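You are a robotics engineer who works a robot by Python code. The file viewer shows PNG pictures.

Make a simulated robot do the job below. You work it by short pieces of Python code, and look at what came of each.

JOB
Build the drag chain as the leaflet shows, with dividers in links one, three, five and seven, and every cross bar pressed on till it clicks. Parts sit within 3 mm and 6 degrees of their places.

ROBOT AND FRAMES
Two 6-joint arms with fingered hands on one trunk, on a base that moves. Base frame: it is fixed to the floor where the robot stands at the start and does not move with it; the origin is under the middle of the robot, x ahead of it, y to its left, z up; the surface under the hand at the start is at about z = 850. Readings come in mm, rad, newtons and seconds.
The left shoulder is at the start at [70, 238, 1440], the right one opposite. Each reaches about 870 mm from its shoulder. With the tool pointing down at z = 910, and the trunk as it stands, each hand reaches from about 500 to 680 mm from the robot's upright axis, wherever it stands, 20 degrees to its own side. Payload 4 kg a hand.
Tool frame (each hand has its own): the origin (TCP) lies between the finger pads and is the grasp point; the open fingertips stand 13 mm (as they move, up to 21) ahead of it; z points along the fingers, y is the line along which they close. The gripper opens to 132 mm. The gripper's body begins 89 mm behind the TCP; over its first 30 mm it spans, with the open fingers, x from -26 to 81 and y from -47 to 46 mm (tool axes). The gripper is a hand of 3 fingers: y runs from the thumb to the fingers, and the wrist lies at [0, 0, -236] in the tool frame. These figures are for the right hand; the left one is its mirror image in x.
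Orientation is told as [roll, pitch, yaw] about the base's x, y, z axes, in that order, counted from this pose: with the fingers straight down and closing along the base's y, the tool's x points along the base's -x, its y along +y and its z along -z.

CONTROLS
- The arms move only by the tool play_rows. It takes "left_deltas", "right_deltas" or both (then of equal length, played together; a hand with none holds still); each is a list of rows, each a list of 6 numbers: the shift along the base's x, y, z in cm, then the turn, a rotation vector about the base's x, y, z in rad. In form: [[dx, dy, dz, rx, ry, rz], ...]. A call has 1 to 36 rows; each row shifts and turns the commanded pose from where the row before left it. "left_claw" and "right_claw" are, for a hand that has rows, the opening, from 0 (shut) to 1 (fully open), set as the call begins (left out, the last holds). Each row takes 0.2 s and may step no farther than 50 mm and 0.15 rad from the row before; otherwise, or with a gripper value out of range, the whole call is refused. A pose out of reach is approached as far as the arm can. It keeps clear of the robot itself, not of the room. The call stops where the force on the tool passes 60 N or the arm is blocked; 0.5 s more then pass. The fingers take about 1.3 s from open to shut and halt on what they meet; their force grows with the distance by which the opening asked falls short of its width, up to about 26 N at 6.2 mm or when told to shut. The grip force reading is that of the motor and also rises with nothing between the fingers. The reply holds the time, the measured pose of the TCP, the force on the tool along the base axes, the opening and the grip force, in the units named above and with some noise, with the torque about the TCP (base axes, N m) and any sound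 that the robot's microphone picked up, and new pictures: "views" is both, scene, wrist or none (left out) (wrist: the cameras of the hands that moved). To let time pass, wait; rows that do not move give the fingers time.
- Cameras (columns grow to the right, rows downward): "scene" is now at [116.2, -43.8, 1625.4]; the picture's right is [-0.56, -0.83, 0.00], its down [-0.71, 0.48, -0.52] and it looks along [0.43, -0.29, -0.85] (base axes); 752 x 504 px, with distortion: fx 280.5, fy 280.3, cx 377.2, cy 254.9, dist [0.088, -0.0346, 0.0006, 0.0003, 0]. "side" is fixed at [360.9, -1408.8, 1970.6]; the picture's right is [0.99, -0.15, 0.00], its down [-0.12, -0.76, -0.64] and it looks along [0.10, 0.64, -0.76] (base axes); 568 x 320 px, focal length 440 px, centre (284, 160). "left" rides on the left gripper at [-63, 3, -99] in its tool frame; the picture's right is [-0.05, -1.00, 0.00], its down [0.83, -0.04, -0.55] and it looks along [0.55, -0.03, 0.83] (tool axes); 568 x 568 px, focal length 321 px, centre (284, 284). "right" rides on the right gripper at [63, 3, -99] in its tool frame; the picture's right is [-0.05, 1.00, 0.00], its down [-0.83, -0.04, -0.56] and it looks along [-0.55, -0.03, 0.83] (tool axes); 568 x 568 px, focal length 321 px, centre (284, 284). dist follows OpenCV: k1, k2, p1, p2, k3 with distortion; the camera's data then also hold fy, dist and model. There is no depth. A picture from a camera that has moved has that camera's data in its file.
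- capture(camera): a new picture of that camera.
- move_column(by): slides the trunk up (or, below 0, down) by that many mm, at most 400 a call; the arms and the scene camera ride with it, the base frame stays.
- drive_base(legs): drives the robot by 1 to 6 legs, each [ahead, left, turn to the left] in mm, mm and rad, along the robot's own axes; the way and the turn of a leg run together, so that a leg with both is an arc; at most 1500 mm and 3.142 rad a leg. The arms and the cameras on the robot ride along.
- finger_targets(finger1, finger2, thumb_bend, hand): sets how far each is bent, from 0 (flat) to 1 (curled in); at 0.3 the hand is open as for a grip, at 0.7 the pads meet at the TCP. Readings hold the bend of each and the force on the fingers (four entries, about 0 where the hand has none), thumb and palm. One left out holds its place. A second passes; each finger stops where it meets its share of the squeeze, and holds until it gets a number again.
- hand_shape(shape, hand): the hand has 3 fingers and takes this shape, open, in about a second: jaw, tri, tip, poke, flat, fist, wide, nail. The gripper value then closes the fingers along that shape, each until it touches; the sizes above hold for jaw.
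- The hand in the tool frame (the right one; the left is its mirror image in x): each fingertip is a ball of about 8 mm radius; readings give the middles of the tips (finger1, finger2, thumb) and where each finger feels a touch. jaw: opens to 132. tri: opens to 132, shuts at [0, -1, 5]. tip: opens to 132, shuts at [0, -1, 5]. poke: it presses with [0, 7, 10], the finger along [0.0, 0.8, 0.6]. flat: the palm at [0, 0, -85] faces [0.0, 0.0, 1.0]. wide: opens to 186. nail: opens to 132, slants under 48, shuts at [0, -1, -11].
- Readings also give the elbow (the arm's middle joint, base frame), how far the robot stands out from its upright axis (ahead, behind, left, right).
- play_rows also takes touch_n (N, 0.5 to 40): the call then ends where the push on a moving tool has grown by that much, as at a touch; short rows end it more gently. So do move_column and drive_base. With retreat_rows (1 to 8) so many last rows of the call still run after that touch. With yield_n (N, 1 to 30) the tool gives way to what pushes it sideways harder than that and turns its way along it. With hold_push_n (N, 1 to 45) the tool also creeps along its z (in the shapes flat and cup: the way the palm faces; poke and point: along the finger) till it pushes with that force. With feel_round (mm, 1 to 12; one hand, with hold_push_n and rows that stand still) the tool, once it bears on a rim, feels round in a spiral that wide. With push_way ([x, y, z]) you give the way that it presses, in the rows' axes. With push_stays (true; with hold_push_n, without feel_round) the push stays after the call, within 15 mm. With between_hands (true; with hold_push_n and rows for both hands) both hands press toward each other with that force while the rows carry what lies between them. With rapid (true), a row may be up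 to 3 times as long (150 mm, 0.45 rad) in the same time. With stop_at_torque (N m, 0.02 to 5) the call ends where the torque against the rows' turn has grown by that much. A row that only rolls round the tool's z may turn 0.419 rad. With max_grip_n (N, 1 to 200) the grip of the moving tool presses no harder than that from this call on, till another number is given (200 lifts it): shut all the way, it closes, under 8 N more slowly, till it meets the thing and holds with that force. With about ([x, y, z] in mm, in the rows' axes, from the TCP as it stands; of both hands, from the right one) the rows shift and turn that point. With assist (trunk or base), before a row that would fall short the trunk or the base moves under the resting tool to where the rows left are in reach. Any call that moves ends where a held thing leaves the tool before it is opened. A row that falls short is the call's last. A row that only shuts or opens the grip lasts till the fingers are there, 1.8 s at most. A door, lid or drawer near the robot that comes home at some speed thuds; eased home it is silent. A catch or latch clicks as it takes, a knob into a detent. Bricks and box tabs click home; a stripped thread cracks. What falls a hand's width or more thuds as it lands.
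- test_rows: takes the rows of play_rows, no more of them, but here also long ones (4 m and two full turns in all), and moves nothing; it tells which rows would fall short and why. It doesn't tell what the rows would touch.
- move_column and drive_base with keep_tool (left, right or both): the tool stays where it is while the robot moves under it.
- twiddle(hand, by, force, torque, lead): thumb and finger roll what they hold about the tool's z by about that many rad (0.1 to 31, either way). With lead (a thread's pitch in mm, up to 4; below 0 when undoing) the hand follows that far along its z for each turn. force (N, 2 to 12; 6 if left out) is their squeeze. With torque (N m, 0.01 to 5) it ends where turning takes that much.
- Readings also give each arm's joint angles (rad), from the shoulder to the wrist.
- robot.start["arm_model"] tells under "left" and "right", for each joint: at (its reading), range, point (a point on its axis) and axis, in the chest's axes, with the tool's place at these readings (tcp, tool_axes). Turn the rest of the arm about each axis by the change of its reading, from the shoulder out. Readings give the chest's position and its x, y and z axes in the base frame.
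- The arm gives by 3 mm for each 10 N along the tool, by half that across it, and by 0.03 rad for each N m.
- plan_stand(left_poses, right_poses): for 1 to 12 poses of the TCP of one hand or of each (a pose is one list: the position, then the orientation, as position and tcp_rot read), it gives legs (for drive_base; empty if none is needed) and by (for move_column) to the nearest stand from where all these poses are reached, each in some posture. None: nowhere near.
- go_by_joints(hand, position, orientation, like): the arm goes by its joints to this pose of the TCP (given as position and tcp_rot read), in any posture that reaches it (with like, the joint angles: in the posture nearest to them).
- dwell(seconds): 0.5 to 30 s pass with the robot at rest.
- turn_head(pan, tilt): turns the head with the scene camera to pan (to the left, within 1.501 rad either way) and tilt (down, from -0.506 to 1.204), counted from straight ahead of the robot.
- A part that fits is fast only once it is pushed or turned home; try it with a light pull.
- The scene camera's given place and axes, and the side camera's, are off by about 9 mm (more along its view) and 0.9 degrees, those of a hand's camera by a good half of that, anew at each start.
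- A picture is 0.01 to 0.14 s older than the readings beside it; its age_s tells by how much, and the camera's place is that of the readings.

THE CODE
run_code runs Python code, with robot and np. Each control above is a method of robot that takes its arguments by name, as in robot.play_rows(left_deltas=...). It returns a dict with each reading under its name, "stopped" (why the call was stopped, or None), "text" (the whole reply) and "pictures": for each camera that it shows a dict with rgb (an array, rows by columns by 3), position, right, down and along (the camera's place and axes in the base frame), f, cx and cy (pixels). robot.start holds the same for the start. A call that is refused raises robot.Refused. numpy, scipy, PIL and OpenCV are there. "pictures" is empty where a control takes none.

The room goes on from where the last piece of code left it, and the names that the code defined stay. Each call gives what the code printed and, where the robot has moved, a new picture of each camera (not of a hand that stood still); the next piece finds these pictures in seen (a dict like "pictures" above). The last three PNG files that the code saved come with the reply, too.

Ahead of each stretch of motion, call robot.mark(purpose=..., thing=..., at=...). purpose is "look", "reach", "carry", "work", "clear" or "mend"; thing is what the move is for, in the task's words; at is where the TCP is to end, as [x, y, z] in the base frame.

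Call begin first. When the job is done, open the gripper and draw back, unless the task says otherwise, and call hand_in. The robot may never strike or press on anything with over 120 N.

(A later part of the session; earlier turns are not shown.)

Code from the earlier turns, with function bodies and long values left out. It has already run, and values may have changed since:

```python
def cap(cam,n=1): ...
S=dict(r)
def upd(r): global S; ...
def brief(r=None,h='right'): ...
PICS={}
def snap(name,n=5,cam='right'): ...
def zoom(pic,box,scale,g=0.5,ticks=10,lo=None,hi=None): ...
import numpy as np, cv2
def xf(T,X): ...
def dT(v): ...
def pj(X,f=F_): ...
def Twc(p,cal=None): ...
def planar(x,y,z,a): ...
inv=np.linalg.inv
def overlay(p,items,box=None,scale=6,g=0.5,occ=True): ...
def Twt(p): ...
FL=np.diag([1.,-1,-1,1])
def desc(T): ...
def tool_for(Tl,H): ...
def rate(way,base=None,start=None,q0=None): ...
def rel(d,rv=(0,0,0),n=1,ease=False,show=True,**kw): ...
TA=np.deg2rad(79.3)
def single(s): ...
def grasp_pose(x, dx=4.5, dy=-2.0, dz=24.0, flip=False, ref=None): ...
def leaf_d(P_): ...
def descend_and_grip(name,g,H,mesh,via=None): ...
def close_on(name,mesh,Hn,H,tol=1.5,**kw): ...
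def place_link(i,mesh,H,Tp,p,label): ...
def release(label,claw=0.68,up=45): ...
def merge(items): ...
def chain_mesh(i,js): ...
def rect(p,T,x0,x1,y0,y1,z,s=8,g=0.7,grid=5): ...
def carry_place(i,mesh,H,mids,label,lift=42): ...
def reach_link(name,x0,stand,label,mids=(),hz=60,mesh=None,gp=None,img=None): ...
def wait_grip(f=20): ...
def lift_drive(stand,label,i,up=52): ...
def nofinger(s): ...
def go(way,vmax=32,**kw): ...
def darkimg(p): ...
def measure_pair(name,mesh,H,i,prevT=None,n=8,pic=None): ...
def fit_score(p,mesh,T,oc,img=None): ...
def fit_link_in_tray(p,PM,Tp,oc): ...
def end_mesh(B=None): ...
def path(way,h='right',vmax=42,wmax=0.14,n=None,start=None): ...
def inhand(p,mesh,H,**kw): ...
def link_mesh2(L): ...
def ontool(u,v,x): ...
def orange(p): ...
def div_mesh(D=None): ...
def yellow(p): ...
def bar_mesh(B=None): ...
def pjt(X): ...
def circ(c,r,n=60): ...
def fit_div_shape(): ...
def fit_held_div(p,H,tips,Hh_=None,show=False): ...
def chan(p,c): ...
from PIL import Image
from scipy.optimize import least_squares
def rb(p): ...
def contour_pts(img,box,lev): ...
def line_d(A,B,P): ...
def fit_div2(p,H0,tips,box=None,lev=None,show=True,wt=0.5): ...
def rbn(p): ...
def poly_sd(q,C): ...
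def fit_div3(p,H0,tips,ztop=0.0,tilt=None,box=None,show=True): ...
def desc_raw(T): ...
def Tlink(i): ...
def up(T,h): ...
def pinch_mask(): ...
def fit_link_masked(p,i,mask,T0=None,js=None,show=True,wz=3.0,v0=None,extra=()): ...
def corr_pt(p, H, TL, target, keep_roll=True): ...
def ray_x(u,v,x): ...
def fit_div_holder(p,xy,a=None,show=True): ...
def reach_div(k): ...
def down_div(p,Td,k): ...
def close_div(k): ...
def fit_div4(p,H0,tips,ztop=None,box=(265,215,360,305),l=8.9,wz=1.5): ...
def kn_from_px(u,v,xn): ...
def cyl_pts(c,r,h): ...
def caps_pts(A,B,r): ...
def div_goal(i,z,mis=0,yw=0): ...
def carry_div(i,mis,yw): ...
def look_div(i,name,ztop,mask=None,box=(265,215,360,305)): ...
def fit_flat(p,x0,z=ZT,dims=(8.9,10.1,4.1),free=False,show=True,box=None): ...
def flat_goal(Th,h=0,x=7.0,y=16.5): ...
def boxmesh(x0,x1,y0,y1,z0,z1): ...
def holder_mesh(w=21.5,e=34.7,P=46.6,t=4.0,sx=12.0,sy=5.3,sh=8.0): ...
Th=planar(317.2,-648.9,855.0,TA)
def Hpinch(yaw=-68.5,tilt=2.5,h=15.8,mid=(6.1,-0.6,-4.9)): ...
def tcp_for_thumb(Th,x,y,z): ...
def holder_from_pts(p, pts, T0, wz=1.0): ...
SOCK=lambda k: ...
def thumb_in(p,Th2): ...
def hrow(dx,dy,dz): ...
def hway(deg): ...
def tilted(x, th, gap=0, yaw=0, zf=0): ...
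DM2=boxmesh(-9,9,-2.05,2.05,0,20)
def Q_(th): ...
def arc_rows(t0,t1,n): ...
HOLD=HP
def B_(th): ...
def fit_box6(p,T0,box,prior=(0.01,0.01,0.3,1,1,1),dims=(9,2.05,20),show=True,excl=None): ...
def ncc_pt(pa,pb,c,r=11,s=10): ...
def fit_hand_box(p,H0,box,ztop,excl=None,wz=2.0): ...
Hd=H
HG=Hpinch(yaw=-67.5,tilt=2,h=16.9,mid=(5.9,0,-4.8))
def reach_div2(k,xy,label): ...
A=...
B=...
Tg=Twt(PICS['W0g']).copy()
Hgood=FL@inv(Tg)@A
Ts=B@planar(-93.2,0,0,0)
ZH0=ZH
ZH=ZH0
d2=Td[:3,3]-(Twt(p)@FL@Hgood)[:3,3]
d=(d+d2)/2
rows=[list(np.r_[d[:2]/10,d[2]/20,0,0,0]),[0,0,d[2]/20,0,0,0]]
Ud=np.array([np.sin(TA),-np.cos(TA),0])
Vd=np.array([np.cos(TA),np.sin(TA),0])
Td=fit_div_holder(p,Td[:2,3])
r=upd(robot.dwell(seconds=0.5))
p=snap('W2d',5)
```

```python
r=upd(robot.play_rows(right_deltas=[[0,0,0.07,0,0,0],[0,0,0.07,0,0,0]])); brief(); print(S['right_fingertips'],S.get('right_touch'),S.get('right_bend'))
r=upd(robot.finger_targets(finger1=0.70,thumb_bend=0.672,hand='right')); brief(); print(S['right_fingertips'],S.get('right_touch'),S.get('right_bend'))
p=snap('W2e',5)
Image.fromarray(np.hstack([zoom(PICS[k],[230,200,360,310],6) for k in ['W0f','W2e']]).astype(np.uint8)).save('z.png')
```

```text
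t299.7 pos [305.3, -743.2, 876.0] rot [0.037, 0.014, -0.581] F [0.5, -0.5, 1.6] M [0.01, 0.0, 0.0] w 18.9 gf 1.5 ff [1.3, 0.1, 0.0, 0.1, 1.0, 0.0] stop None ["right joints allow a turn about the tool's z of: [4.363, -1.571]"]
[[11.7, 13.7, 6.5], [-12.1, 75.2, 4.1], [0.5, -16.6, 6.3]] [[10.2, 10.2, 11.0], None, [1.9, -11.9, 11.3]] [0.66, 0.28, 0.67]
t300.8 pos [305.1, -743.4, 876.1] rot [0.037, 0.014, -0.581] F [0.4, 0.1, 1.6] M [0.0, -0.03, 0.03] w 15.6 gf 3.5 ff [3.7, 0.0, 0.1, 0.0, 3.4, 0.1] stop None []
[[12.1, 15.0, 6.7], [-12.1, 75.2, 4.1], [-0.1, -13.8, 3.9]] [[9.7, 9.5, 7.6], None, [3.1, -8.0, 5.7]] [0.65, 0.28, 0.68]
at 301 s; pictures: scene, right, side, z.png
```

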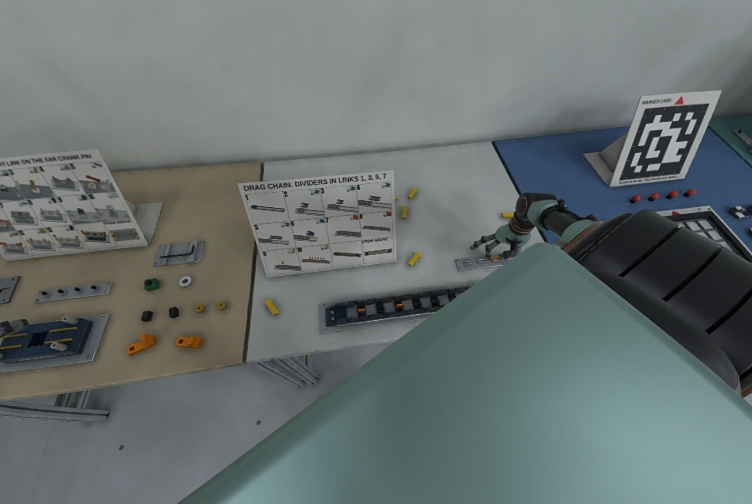

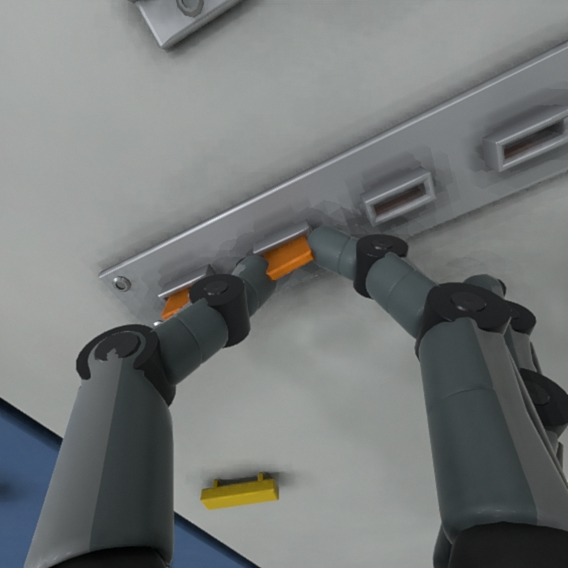

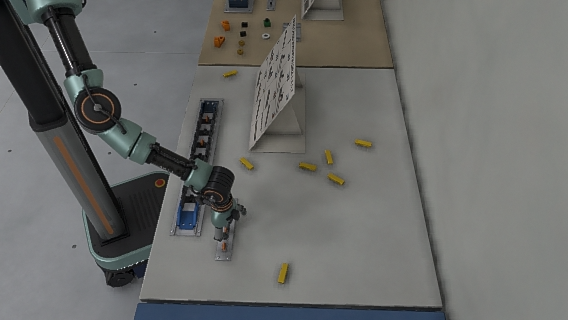

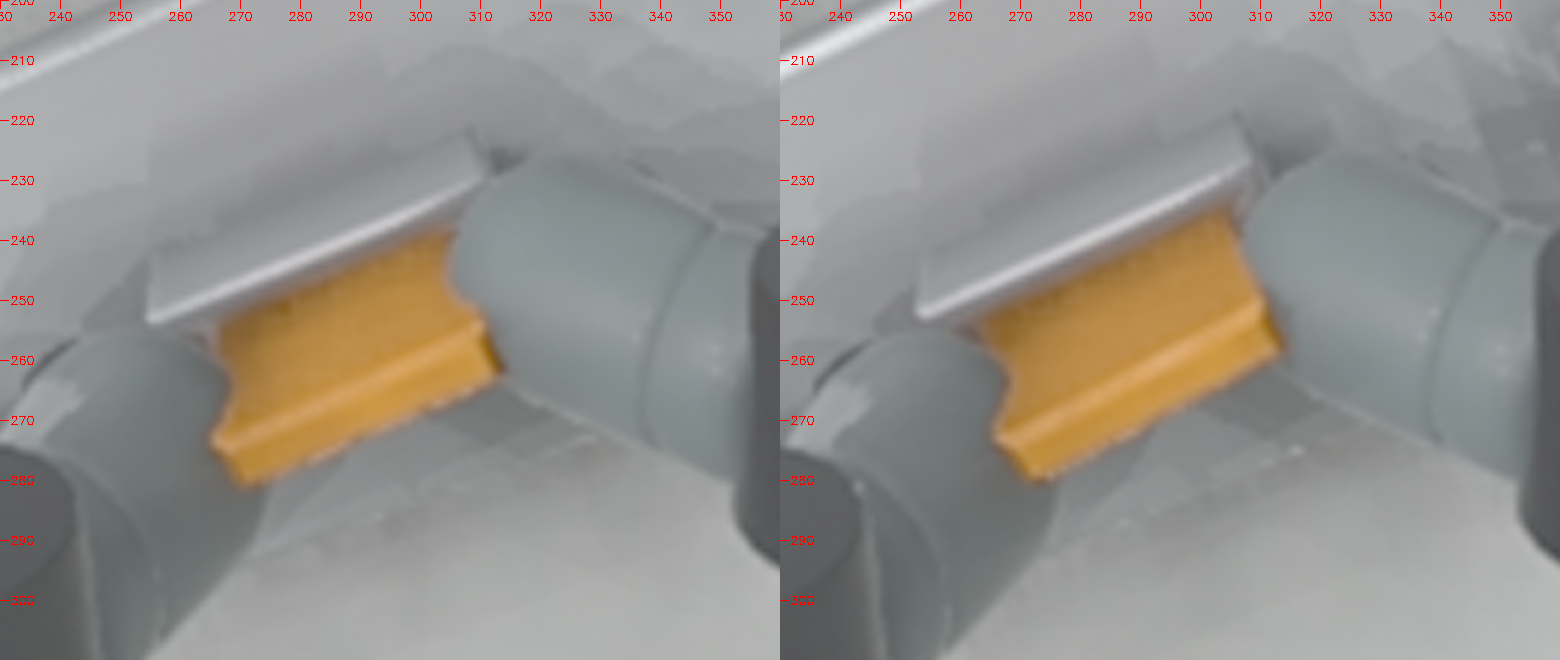

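```python
robot.mark(purpose='carry',thing='divider for link five',at=list(tool_for(div_goal(5,3),HG)[:3]))
r=rel([0,0,22],n=4,ease=True); print(S['right_fingertips'],S.get('right_touch'))
p=snap('W2g',6)
Hd,im=fit_div4(p,Hd,S['right_fingertips'],ztop=0.7,box=(245,215,340,305))
Image.fromarray(im.astype(np.uint8)).save('z.png')
for mis,yw in [(0,0),(2,0),(-2,0)]:
    print(mis,yw,tool_for(div_goal(5,3,mis,yw),Hd).round(3))
```

```text
t302.0 pos [306.0, -742.9, 896.5] rot [0.035, 0.014, -0.582] F [-0.7, 0.8, -0.3] M [-0.02, -0.01, -0.03] w 15.8 gf 2.4 ff [2.5, 0.0, 0.1, 0.0, 2.6, 0.0] stop None ["right joints allow a turn about the tool's z of: [4.189, -1.745]"]
[[12.8, 14.7, 6.4], [-12.1, 75.2, 4.1], [-0.5, -14.4, 5.5]] [[9.7, 8.8, 6.3], None, [2.8, -7.4, 5.8]]
held [  7.26   0.85 -19.53  -2.16   3.47 -64.15] n 214 med 0.08 tips [[15.6, -2.3, 14.0], [-16.4, -1.6, 13.0]] top [8.5 0.1 0.6]
0 0 [ 232.94 -491.18  877.77    0.04    0.06   -0.64]
2 0 [ 233.07 -490.52  877.89    0.01    0.04   -0.64]
-2 0 [ 232.82 -491.83  877.64    0.07    0.08   -0.64]
at 302 s; pictures: scene, right, side, z.png
```

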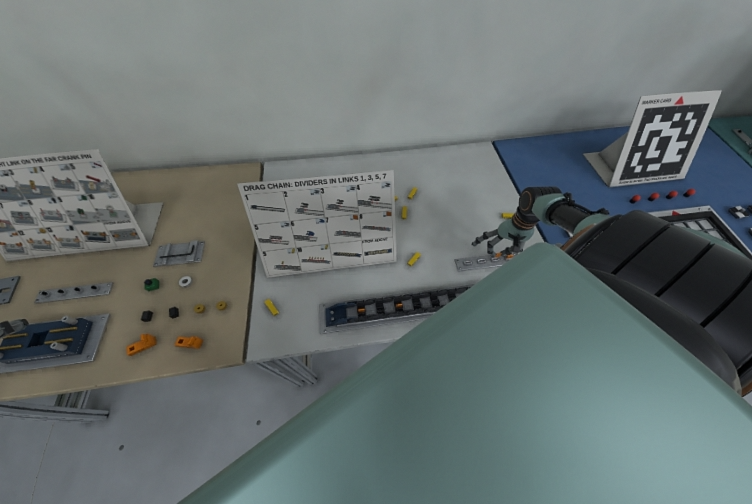

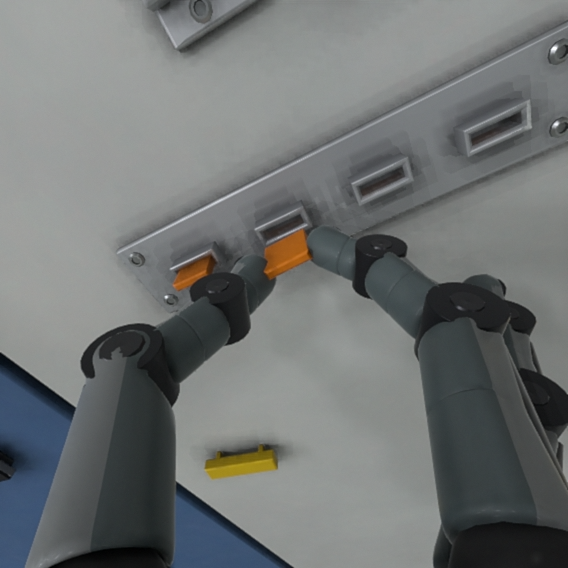

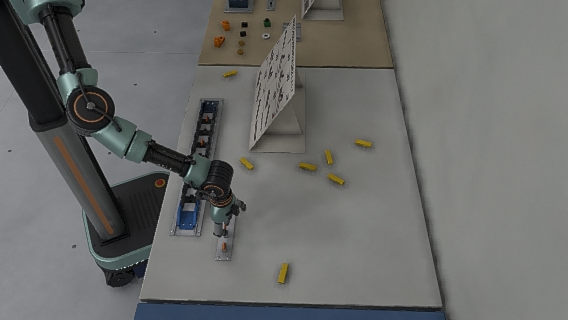

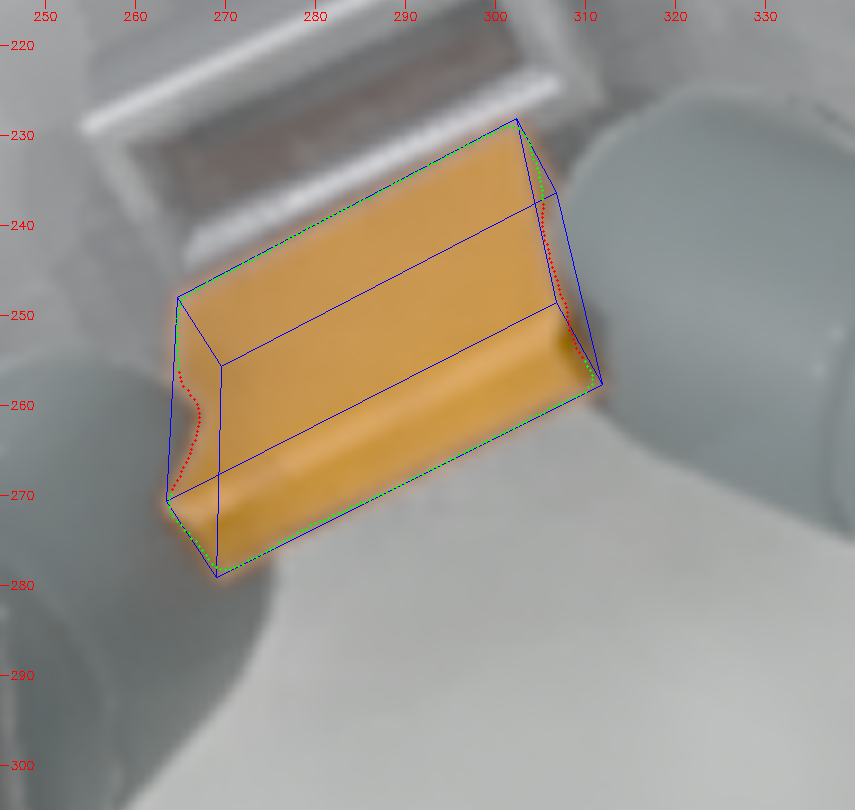

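```python
r=upd(robot.dwell(seconds=1.0)); brief(); print(S['right_fingertips'],S.get('right_touch'))
p=snap('W2h',6)
H2,im=fit_div4(p,Hd,S['right_fingertips'],ztop=0.7,box=(245,215,340,305))
Image.fromarray(im.astype(np.uint8)).save('z.png')
```

```text
t303.0 pos [306.1, -742.7, 896.4] rot [0.035, 0.014, -0.582] F [0.6, 0.1, 0.0] M [-0.01, -0.01, -0.01] w 15.8 gf 2.3 ff [2.6, 0.1, 0.1, 0.1, 2.6, 0.0] stop None []
[[12.8, 14.7, 6.4], [-12.1, 75.2, 4.1], [-0.5, -14.4, 5.5]] [[9.4, 8.9, 7.1], None, [3.3, -7.9, 6.7]]
held [  7.27   0.85 -19.53  -2.13   3.43 -64.12] n 213 med 0.09 tips [[15.6, -2.3, 14.0], [-16.4, -1.6, 13.0]] top [8.5 0.1 0.6]
at 303 s; pictures: scene, side, z.png
```

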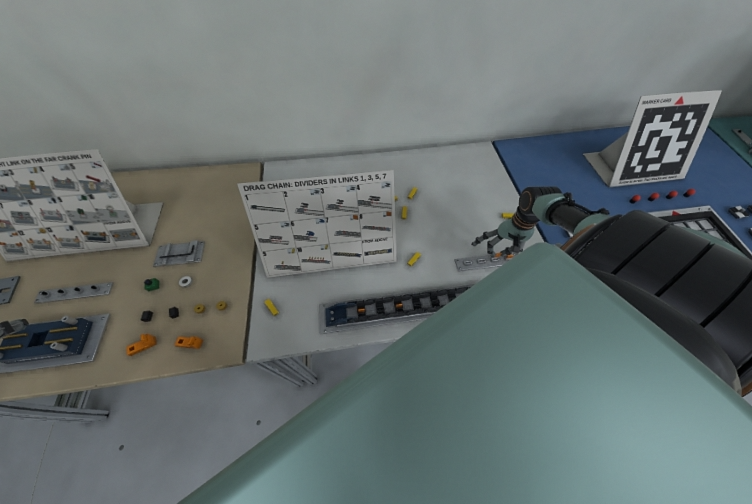

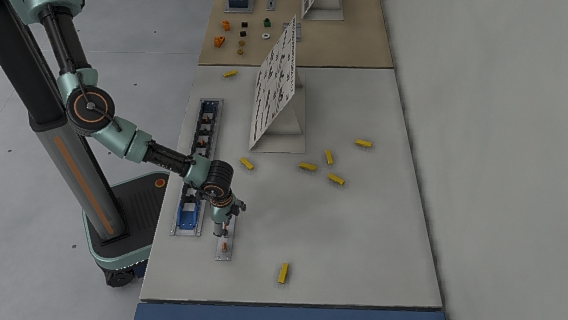

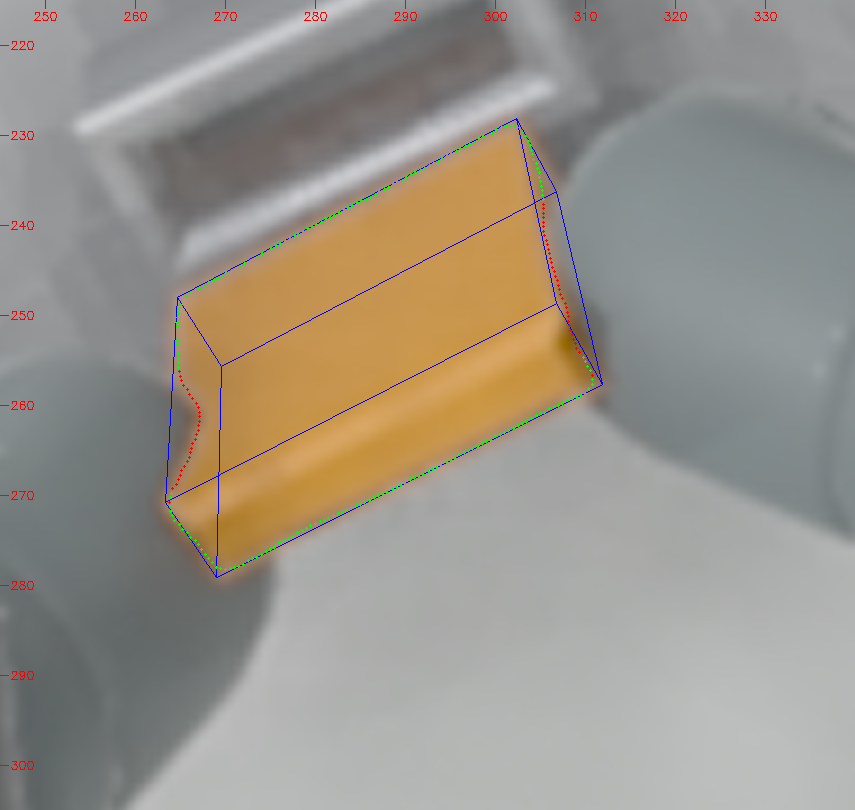

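```python
carry_div(5,0,0.8); print(S['right_fingertips'])
p,H,TL=look_div(5,'W2i',0.9,box=(245,215,340,305))
```

```text
[ 233.01 -491.08  877.77    0.04    0.06   -0.62] {'n': 9, 'err': 0.3, 'q1': -0.49, 'q2': (0.64, 1.01), 'q4': (0.95, 1.79), 'q6': -1.3, 'q7': (-1.29, -0.54), 'arm': 239, 'hand': 114}
t304.5 pos [282.3, -658.0, 917.8] rot [0.037, 0.032, -0.603] F [0.1, 0.3, 0.1] M [-0.02, -0.02, 0.01] w 11.3 gf 0.1 ff [0.0, 0.1, 0.0, 0.1, 0.0, 0.0] stop stopped in row 6 (right hand): the held thing left the tool; the commanded pose is now the measured one ["right joints allow a turn about the tool's z of: [3.84, -2.094]", 'stopped in row 6 (right hand): the held thing left the tool; the commanded pose is now the measured one']
Traceback (most recent call last):
  File "code177", line 1, in <module>
    carry_div(5,0,0.8); print(S['right_fingertips'])
    ~~~~~~~~~^^^^^^^^^
  File "code108", line 9, in carry_div
    go(way,vmax=28,check=True)
    ~~^^^^^^^^^^^^^^^^^^^^^^^^
  File "code57", line 10, in go
    if r['stopped'] and not kw.get('touch_n'): raise RuntimeError(r['stopped'])
                                               ^^^^^^^^^^^^^^^^^^^^^^^^^^^^^^^^
RuntimeError: stopped in row 6 (right hand): the held thing left the tool; the commanded pose is now the measured one
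at 305 s; pictures: scene, right, side
```

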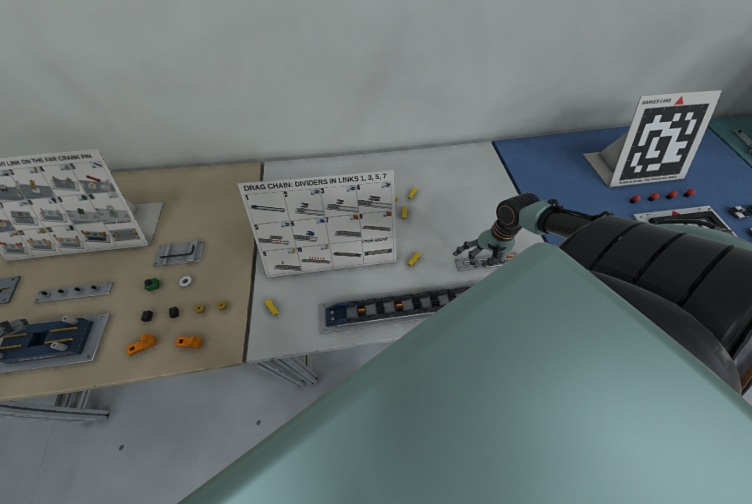

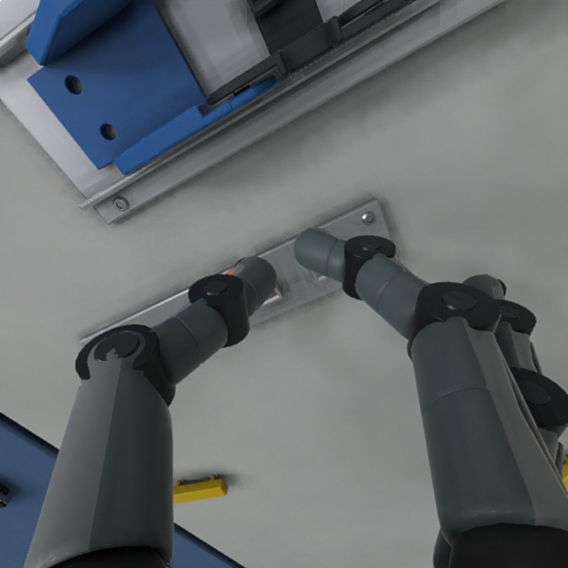

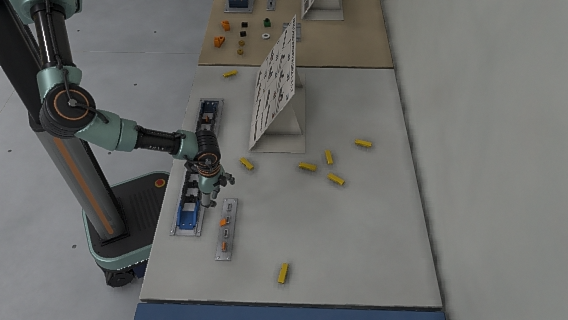

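```python
ps=cap('side',8); pc=cap('scene',8); p=snap('G1',6)
Image.fromarray(np.hstack([zoom(ps,[195,185,265,270],10,0.8)[:800],zoom(pc,[450,230,530,310],10,0.8)[:800]]).astype(np.uint8)).save('z.png')
Image.fromarray(zoom(p,[170,200,330,340],6).astype(np.uint8)).save('z2.png')
print(S['right_fingertips'],S['right_bend'])
```

```text
[[12.1, 9.3, 5.7], [-12.1, 75.2, 4.1], [0.0, -14.3, 4.5]] [0.69, 0.28, 0.67]
at 305 s; pictures: z.png, z2.png
```

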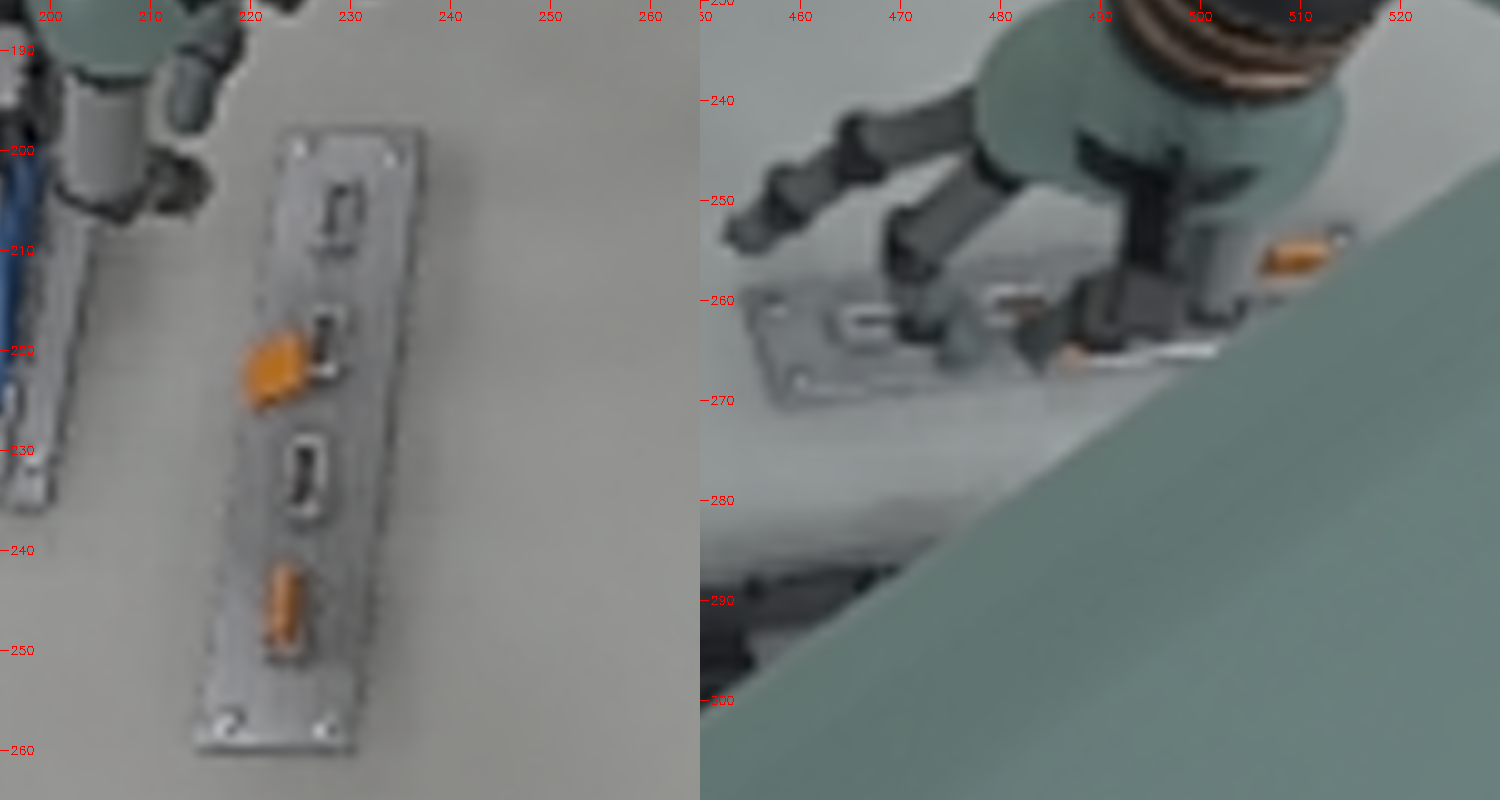

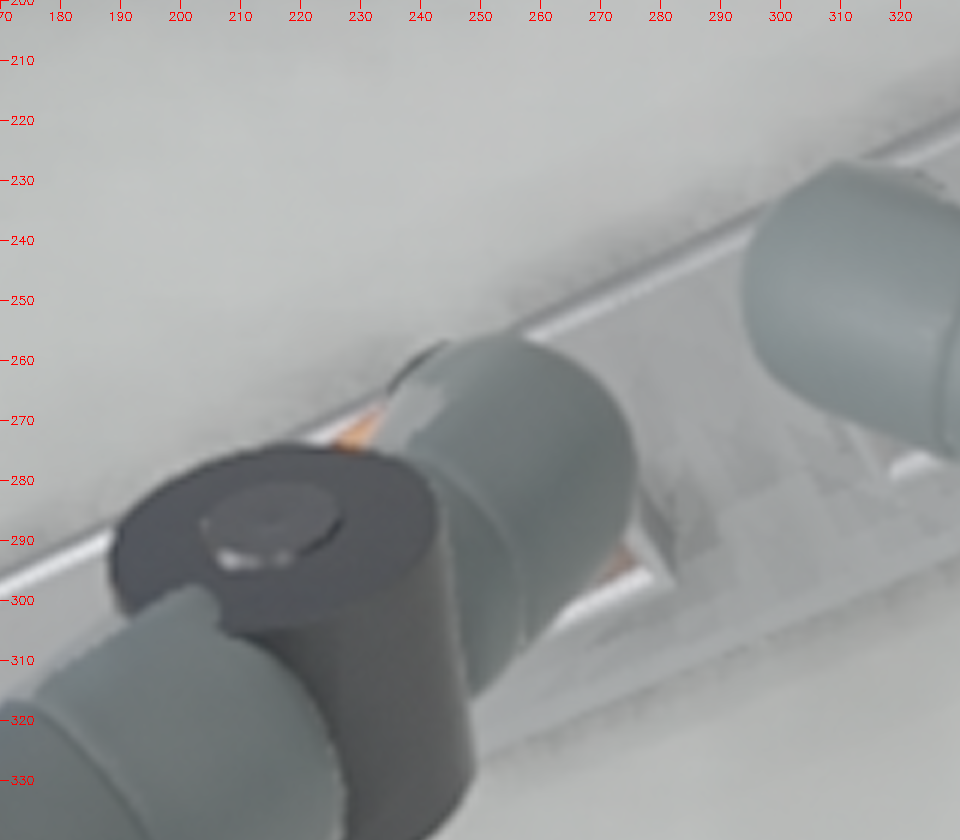

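```python
robot.mark(purpose='mend',thing='fallen divider',at=[296.,-700.,880.])
r=upd(robot.play_rows(right_deltas=[[0.3,-0.9,-0.2,0,0,0],[0.4,-1.3,-0.4,0,0,0],[0.3,-0.9,-0.2,0,0,0],[0]*6],right_claw=0.6,max_grip_n=200)); brief(); print(S['right_fingertips'])
p=snap('G2',6)
Image.fromarray(zoom(p,[200,190,360,330],6).astype(np.uint8)).save('z2.png')
```

```text
t305.8 pos [290.6, -686.6, 910.4] rot [0.037, 0.032, -0.603] F [0.2, -0.4, 0.0] M [0.02, -0.01, -0.03] w 82.9 gf 1.0 ff [0.0, 0.1, 0.1, 0.1, 0.0, 0.0] stop None ["right joints allow a turn about the tool's z of: [4.014, -1.92]"]
[[12.0, 46.8, 5.4], [-12.1, 52.1, 6.4], [-0.2, -48.8, 3.8]]
at 306 s; pictures: scene, right, side, z2.png
```

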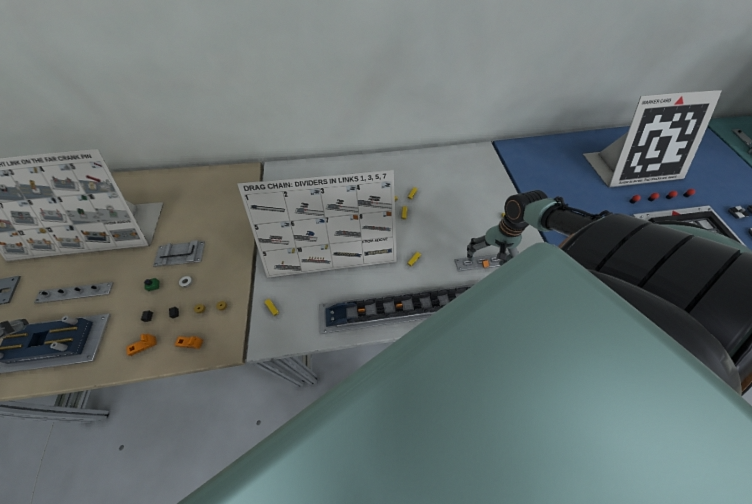

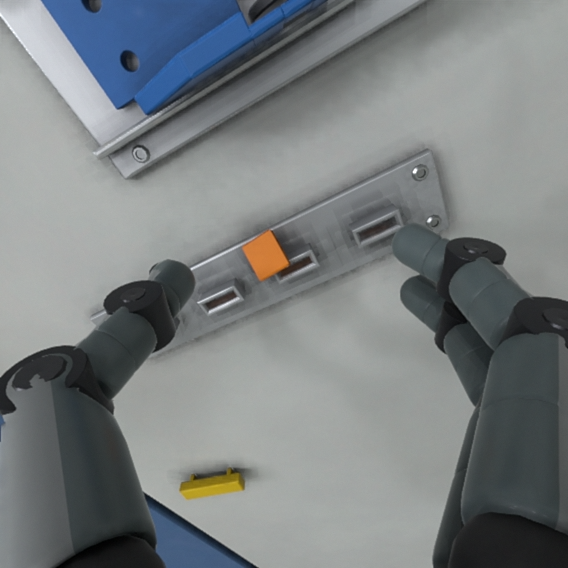

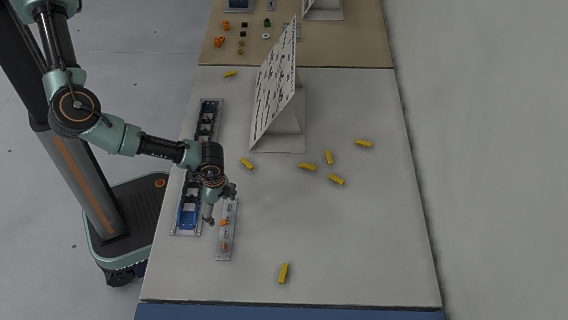

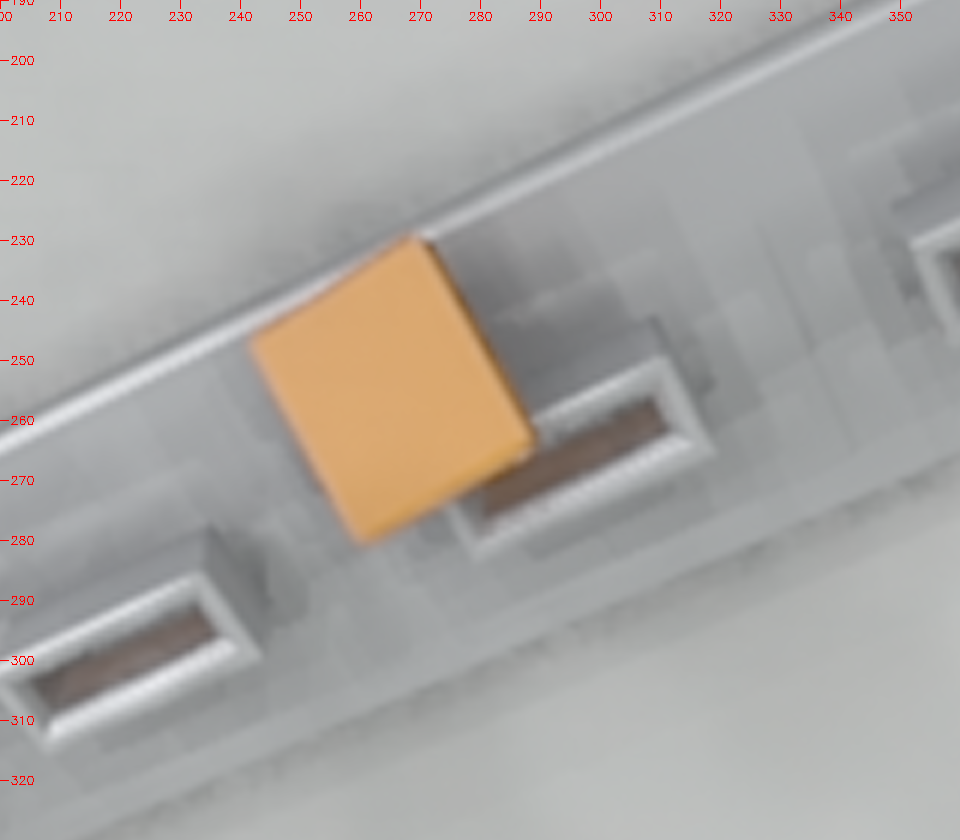

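```python
p=PICS['G2']
Image.fromarray(np.hstack([zoom(p,[x-14,y-14,x+14,y+14],10,0.8,ticks=5) for x,y in [(419,172),(433,221)]]+[zoom(p,[x-14,y-14,x+14,y+14],10,0.8,ticks=5) for x,y in [(228,295),(210,305)]]).astype(np.uint8)).save('z2.png')
Th2=holder_from_pts(p,[((419.7,172.3),(28.5,13.85,1.5)),((433,221.3),(28.5,-13.85,1.5))],Th,wz=1.0)
print(desc(Th2)); print(HOLD.edg.reshape(-1,3).min(0),HOLD.edg.reshape(-1,3).max(0))
ThO=Th; Th=Th2
T0=Th@planar(-46.6-10,19,1.5,0)@dT([0,0,0,np.deg2rad(60),0,0])
Tf=fit_box6(p,T0,[230,220,300,290],prior=(0.01,0.01,0.05,1,1,1),dims=(8.9,2.05,20.1))
K=np.array([[sx*8.9,sy*2.05,z] for sx in (-1,1) for sy in (-1,1) for z in (0,20.1)])
print(xf(inv(Th)@Tf,K).round(1))
Image.fromarray(overlay(p,[(DM2,Tf),(HOLD,Th),(HOLD,Th@planar(-46.6,0,0,0)),(HOLD,Th@planar(-93.2,0,0,0))],box=[190,150,460,330],scale=5,occ=False).astype(np.uint8)).save('z.png')
```

```text
holder [-0.28  0.99  0.02  0.  ] [ 0.1  0.  -0.1 -0.   0.   0. ]
[ 316.18 -648.99  855.02    0.      0.     79.3 ]
[-175.2  -22.    -4.8] [35.4 22.   8. ]
box [-55.43  23.66   9.9   62.55 -12.52  11.21] 0.09
[[-63.4  21.1   6.2]
 [-61.9   3.2  15.2]
 [-64.5  22.8   9.7]
 [-63.    4.9  18.8]
 [-46.3  24.5  10. ]
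 [-44.8   6.6  19.1]
 [-47.5  26.2  13.6]
 [-46.    8.3  22.6]]
at 306 s; pictures: z2.png, z.png
```

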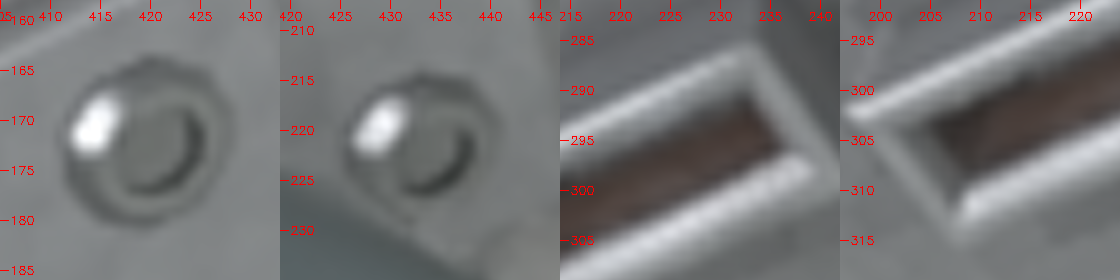

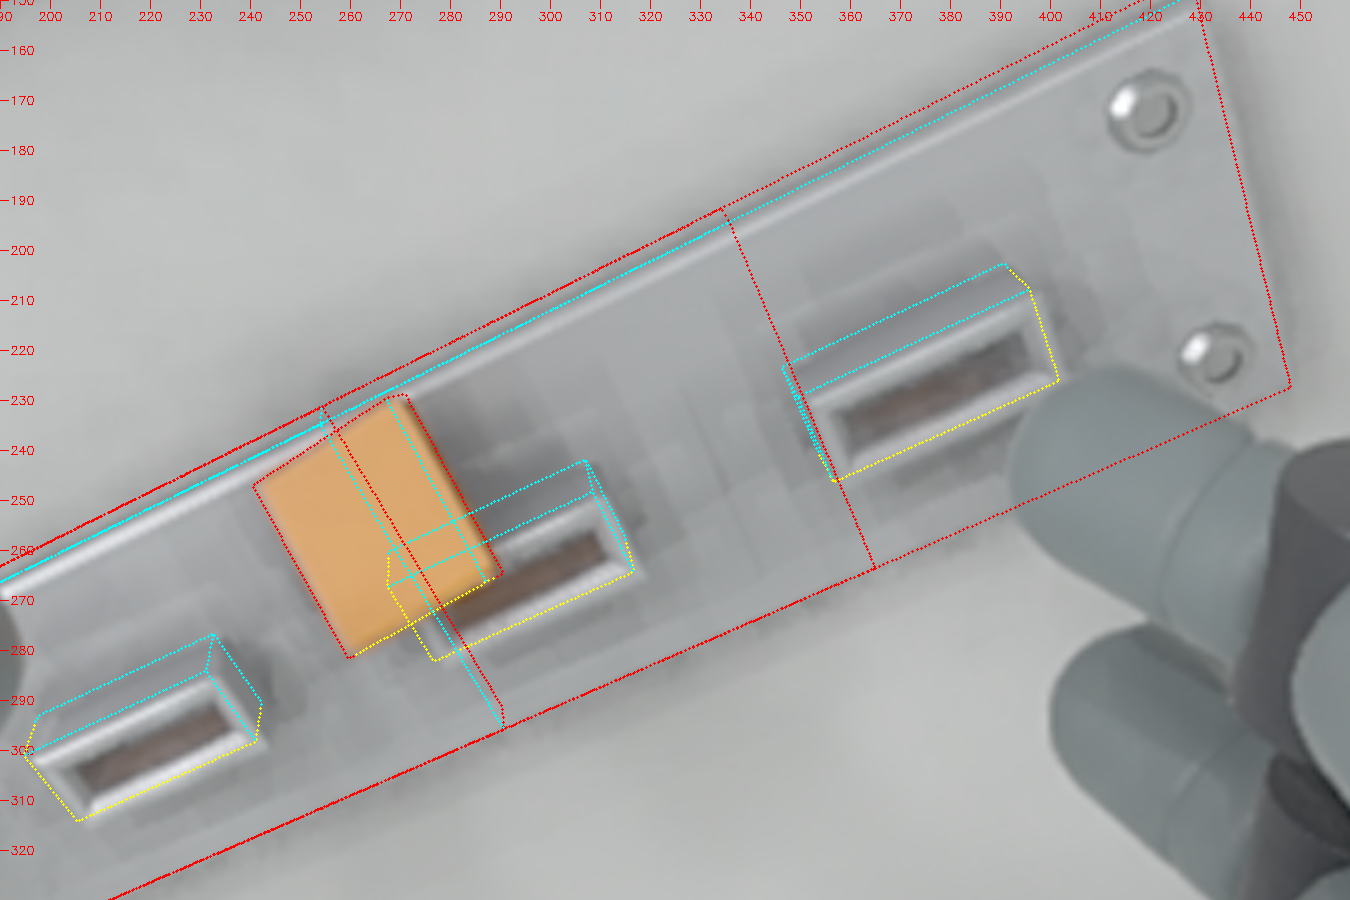

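```python
print(np.unique(np.abs(HOLD.edg.reshape(-1,3)).round(1),axis=0))
def Tlean(v):   # x,y of the under face's foot edge, yaw, slope
    return Th@planar(v[0],v[1],0,v[2])@dT([0,0,0,np.pi/2-v[3],0,0])@planar(0,2.05,0,0)
def fit_lean(p,v0,box,l=8.9,h=20.1):
    d=rb(p); sub_=d[box[1]:box[3],box[0]:box[2]]; C=contour_pts(d,box,(np.percentile(sub_,93)+np.percentile(sub_,20))*0.45)[::4]
    K=np.array([[sx*l,sy*2.05,z] for sx in (-1,1) for sy in (-1,1) for z in (0,h)]); Tcw=inv(Twc(p)); v=np.array(v0,float)
    for fs in (3,1,0.4):
        o=least_squares(lambda v: poly_sd(pj(xf(Tcw@Tlean(v),K)),C)+0.1,v,loss='soft_l1',f_scale=fs,x_scale=[1,1,.03,.03]); v=o.x
    print('lean',v[:2].round(1),np.rad2deg(v[2:]).round(1),'rms',np.sqrt(np.mean(o.fun**2)).round(2)); print(xf(inv(Th)@Tlean(v),K).round(1).tolist())
    return v
for l,h in [(8.9,20.1),(10.05,17.8)]:
    for th in (0.1,0.5,0.9): v=fit_lean(p,[-57,19,0,th],[230,220,300,290],l,h)
v=fit_lean(p,[-57,19,0,0.5],[230,220,300,290])
Image.fromarray(overlay(p,[(DM2,Tlean(v)),(HOLD,Th@planar(-46.6,0,0,0))],box=[220,210,330,300],scale=9,occ=False).astype(np.uint8)).save('z.png')
```

```text
[[ 12.    5.3   0. ]
 [ 12.    5.3   8. ]
 [ 34.6   5.3   0. ]
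 [ 34.6   5.3   8. ]
 [ 35.4  22.    0. ]
 [ 35.4  22.    4.8]
 [ 58.6   5.3   0. ]
 [ 58.6   5.3   8. ]
 [ 81.2   5.3   0. ]
 [ 81.2   5.3   8. ]
 [105.2   5.3   0. ]
 [105.2   5.3   8. ]
 [127.8   5.3   0. ]
 [127.8   5.3   8. ]
 [151.8   5.3   0. ]
 [151.8   5.3   8. ]
 [175.2  22.    0. ]
 [175.2  22.    4.8]]
lean [-57.3  18.8] [ 7.6 35.1] rms 0.5
[[-66.1, 17.7, 0.0], [-64.0, 1.4, 11.6], [-66.4, 20.0, 3.4], [-64.3, 3.7, 14.9], [-48.5, 20.0, 0.0], [-46.3, 3.7, 11.6], [-48.8, 22.4, 3.4], [-46.6, 6.1, 14.9]]
lean [-57.3  18.8] [ 7.6 35.1] rms 0.5
[[-66.1, 17.7, -0.0], [-64.0, 1.4, 11.6], [-66.4, 20.0, 3.4], [-64.3, 3.7, 14.9], [-48.5, 20.0, -0.0], [-46.3, 3.7, 11.6], [-48.8, 22.4, 3.4], [-46.6, 6.1, 14.9]]
lean [-57.3  18.8] [ 7.6 35.1] rms 0.5
[[-66.1, 17.7, -0.0], [-64.0, 1.4, 11.6], [-66.4, 20.0, 3.4], [-64.3, 3.7, 14.9], [-48.5, 20.0, -0.0], [-46.3, 3.7, 11.6], [-48.8, 22.4, 3.4], [-46.6, 6.1, 14.9]]
lean [-58.7  18.3] [ 8.3 11.7] rms 2.54
[[-68.7, 16.9, 0.0], [-66.2, -0.4, 3.6], [-68.8, 17.7, 4.0], [-66.3, 0.4, 7.6], [-48.8, 19.8, 0.0], [-46.3, 2.5, 3.6], [-48.9, 20.6, 4.0], [-46.4, 3.3, 7.6]]
lean [-58.5  17.4] [17.3 34.4] rms 2.52
[[-68.1, 14.4, 0.0], [-63.7, 0.4, 10.1], [-68.8, 16.7, 3.4], [-64.4, 2.6, 13.4], [-48.9, 20.4, 0.0], [-44.5, 6.4, 10.1], [-49.6, 22.6, 3.4], [-45.2, 8.6, 13.4]]
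lean [-58.5  17.4] [17.3 34.4] rms 2.52
[[-68.1, 14.4, -0.0], [-63.7, 0.4, 10.1], [-68.8, 16.7, 3.4], [-64.4, 2.6, 13.4], [-48.9, 20.4, -0.0], [-44.5, 6.4, 10.1], [-49.6, 22.6, 3.4], [-45.2, 8.6, 13.4]]
lean [-57.3  18.8] [ 7.6 35.1] rms 0.5
[[-66.1, 17.7, -0.0], [-64.0, 1.4, 11.6], [-66.4, 20.0, 3.4], [-64.3, 3.7, 14.9], [-48.5, 20.0, -0.0], [-46.3, 3.7, 11.6], [-48.8, 22.4, 3.4], [-46.6, 6.1, 14.9]]
at 306 s; pictures: z.png
```

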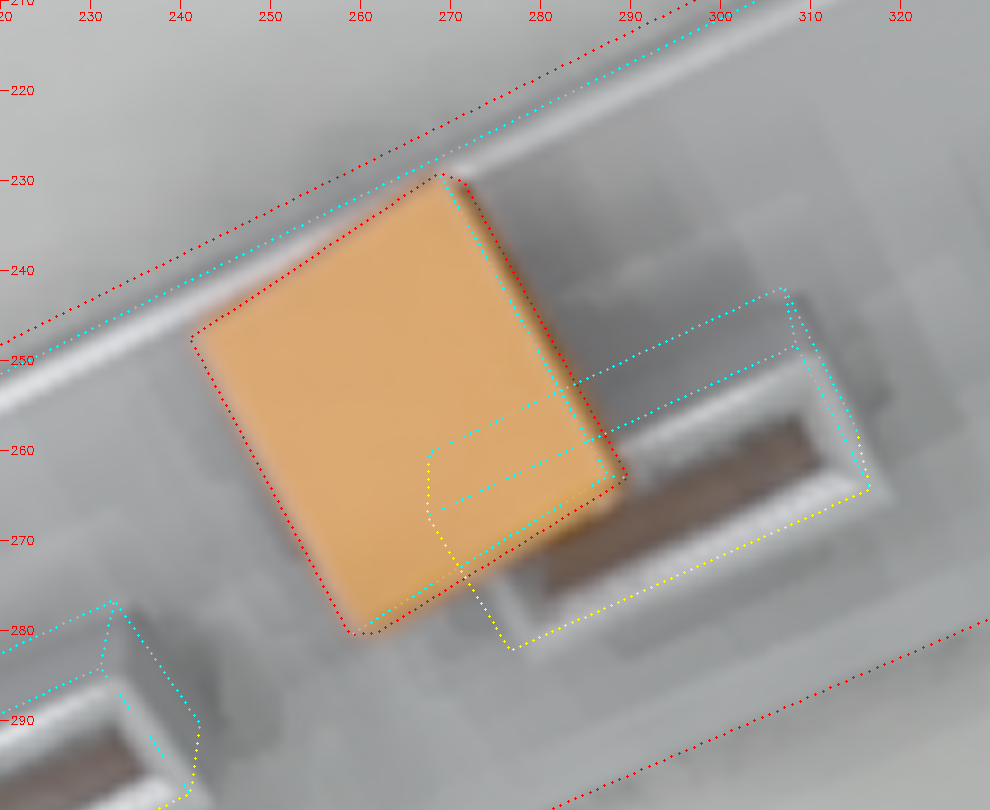

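```python
Rg=(Th@inv(HG)@FL)[:3,:3]; rpy=tool_for(Th,HG)[3:]
F1=np.array([12.3,23.3,6.0])
def pose_f1(hx,hy,hz): return np.r_[xf(Th,np.array([[hx,hy,hz]]))[0]-Rg@F1,rpy]
g=pose_f1(-55,32,11.5); print(g)
for nm,t in [('f2',[-12.1,75.2,4.1]),('th',[0,-18.4,4.5])]: print(nm,xf(inv(Th),(g[:3]+Rg@np.array(t))[None]).round(1))
robot.mark(purpose='mend',thing='fallen divider',at=list(pose_f1(-55,18,10.2)[:3]))
r=upd(robot.finger_targets(finger1=0.60,finger2=0.28,thumb_bend=0.645,hand='right')); print(S['right_fingertips'])
way=[g+[0,0,14,0,0,0],g+[0,0,5,0,0,0]]; print(rate(way))
go(way,vmax=25,check=True); print(S['right_fingertips'])
p=snap('G3',6)
Image.fromarray(zoom(p,[220,170,460,340],5).astype(np.uint8)).save('z.png')
```

```text
[ 272.03 -723.52  871.6     0.03    0.01   -0.58]
f2 [[-16.5 -10.4  14.7]]
th [[-98.3  36.6  11.5]]
[[11.6, 23.6, 4.7], [-12.7, 75.9, 4.8], [0.5, -18.7, 3.5]]
{'n': 2, 'err': 0.2, 'q1': -0.41, 'q2': (0.92, 1.0), 'q4': (1.08, 1.27), 'q6': -1.06, 'q7': (-1.21, -1.01), 'arm': 296, 'hand': 193}
t308.2 pos [272.9, -725.3, 876.4] rot [0.04, 0.014, -0.58] F [-0.1, -0.9, -0.1] M [0.03, 0.02, 0.01] w 29.8 gf 0.1 ff [0.0, 0.0, 0.0, 0.0, 0.0, 0.1] stop None ["right joints allow a turn about the tool's z of: [4.189, -1.745]"]
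[[11.6, 23.6, 4.7], [-11.2, 75.7, 4.5], [0.5, -18.7, 3.5]]
at 308 s; pictures: scene, right, side, z.png
```

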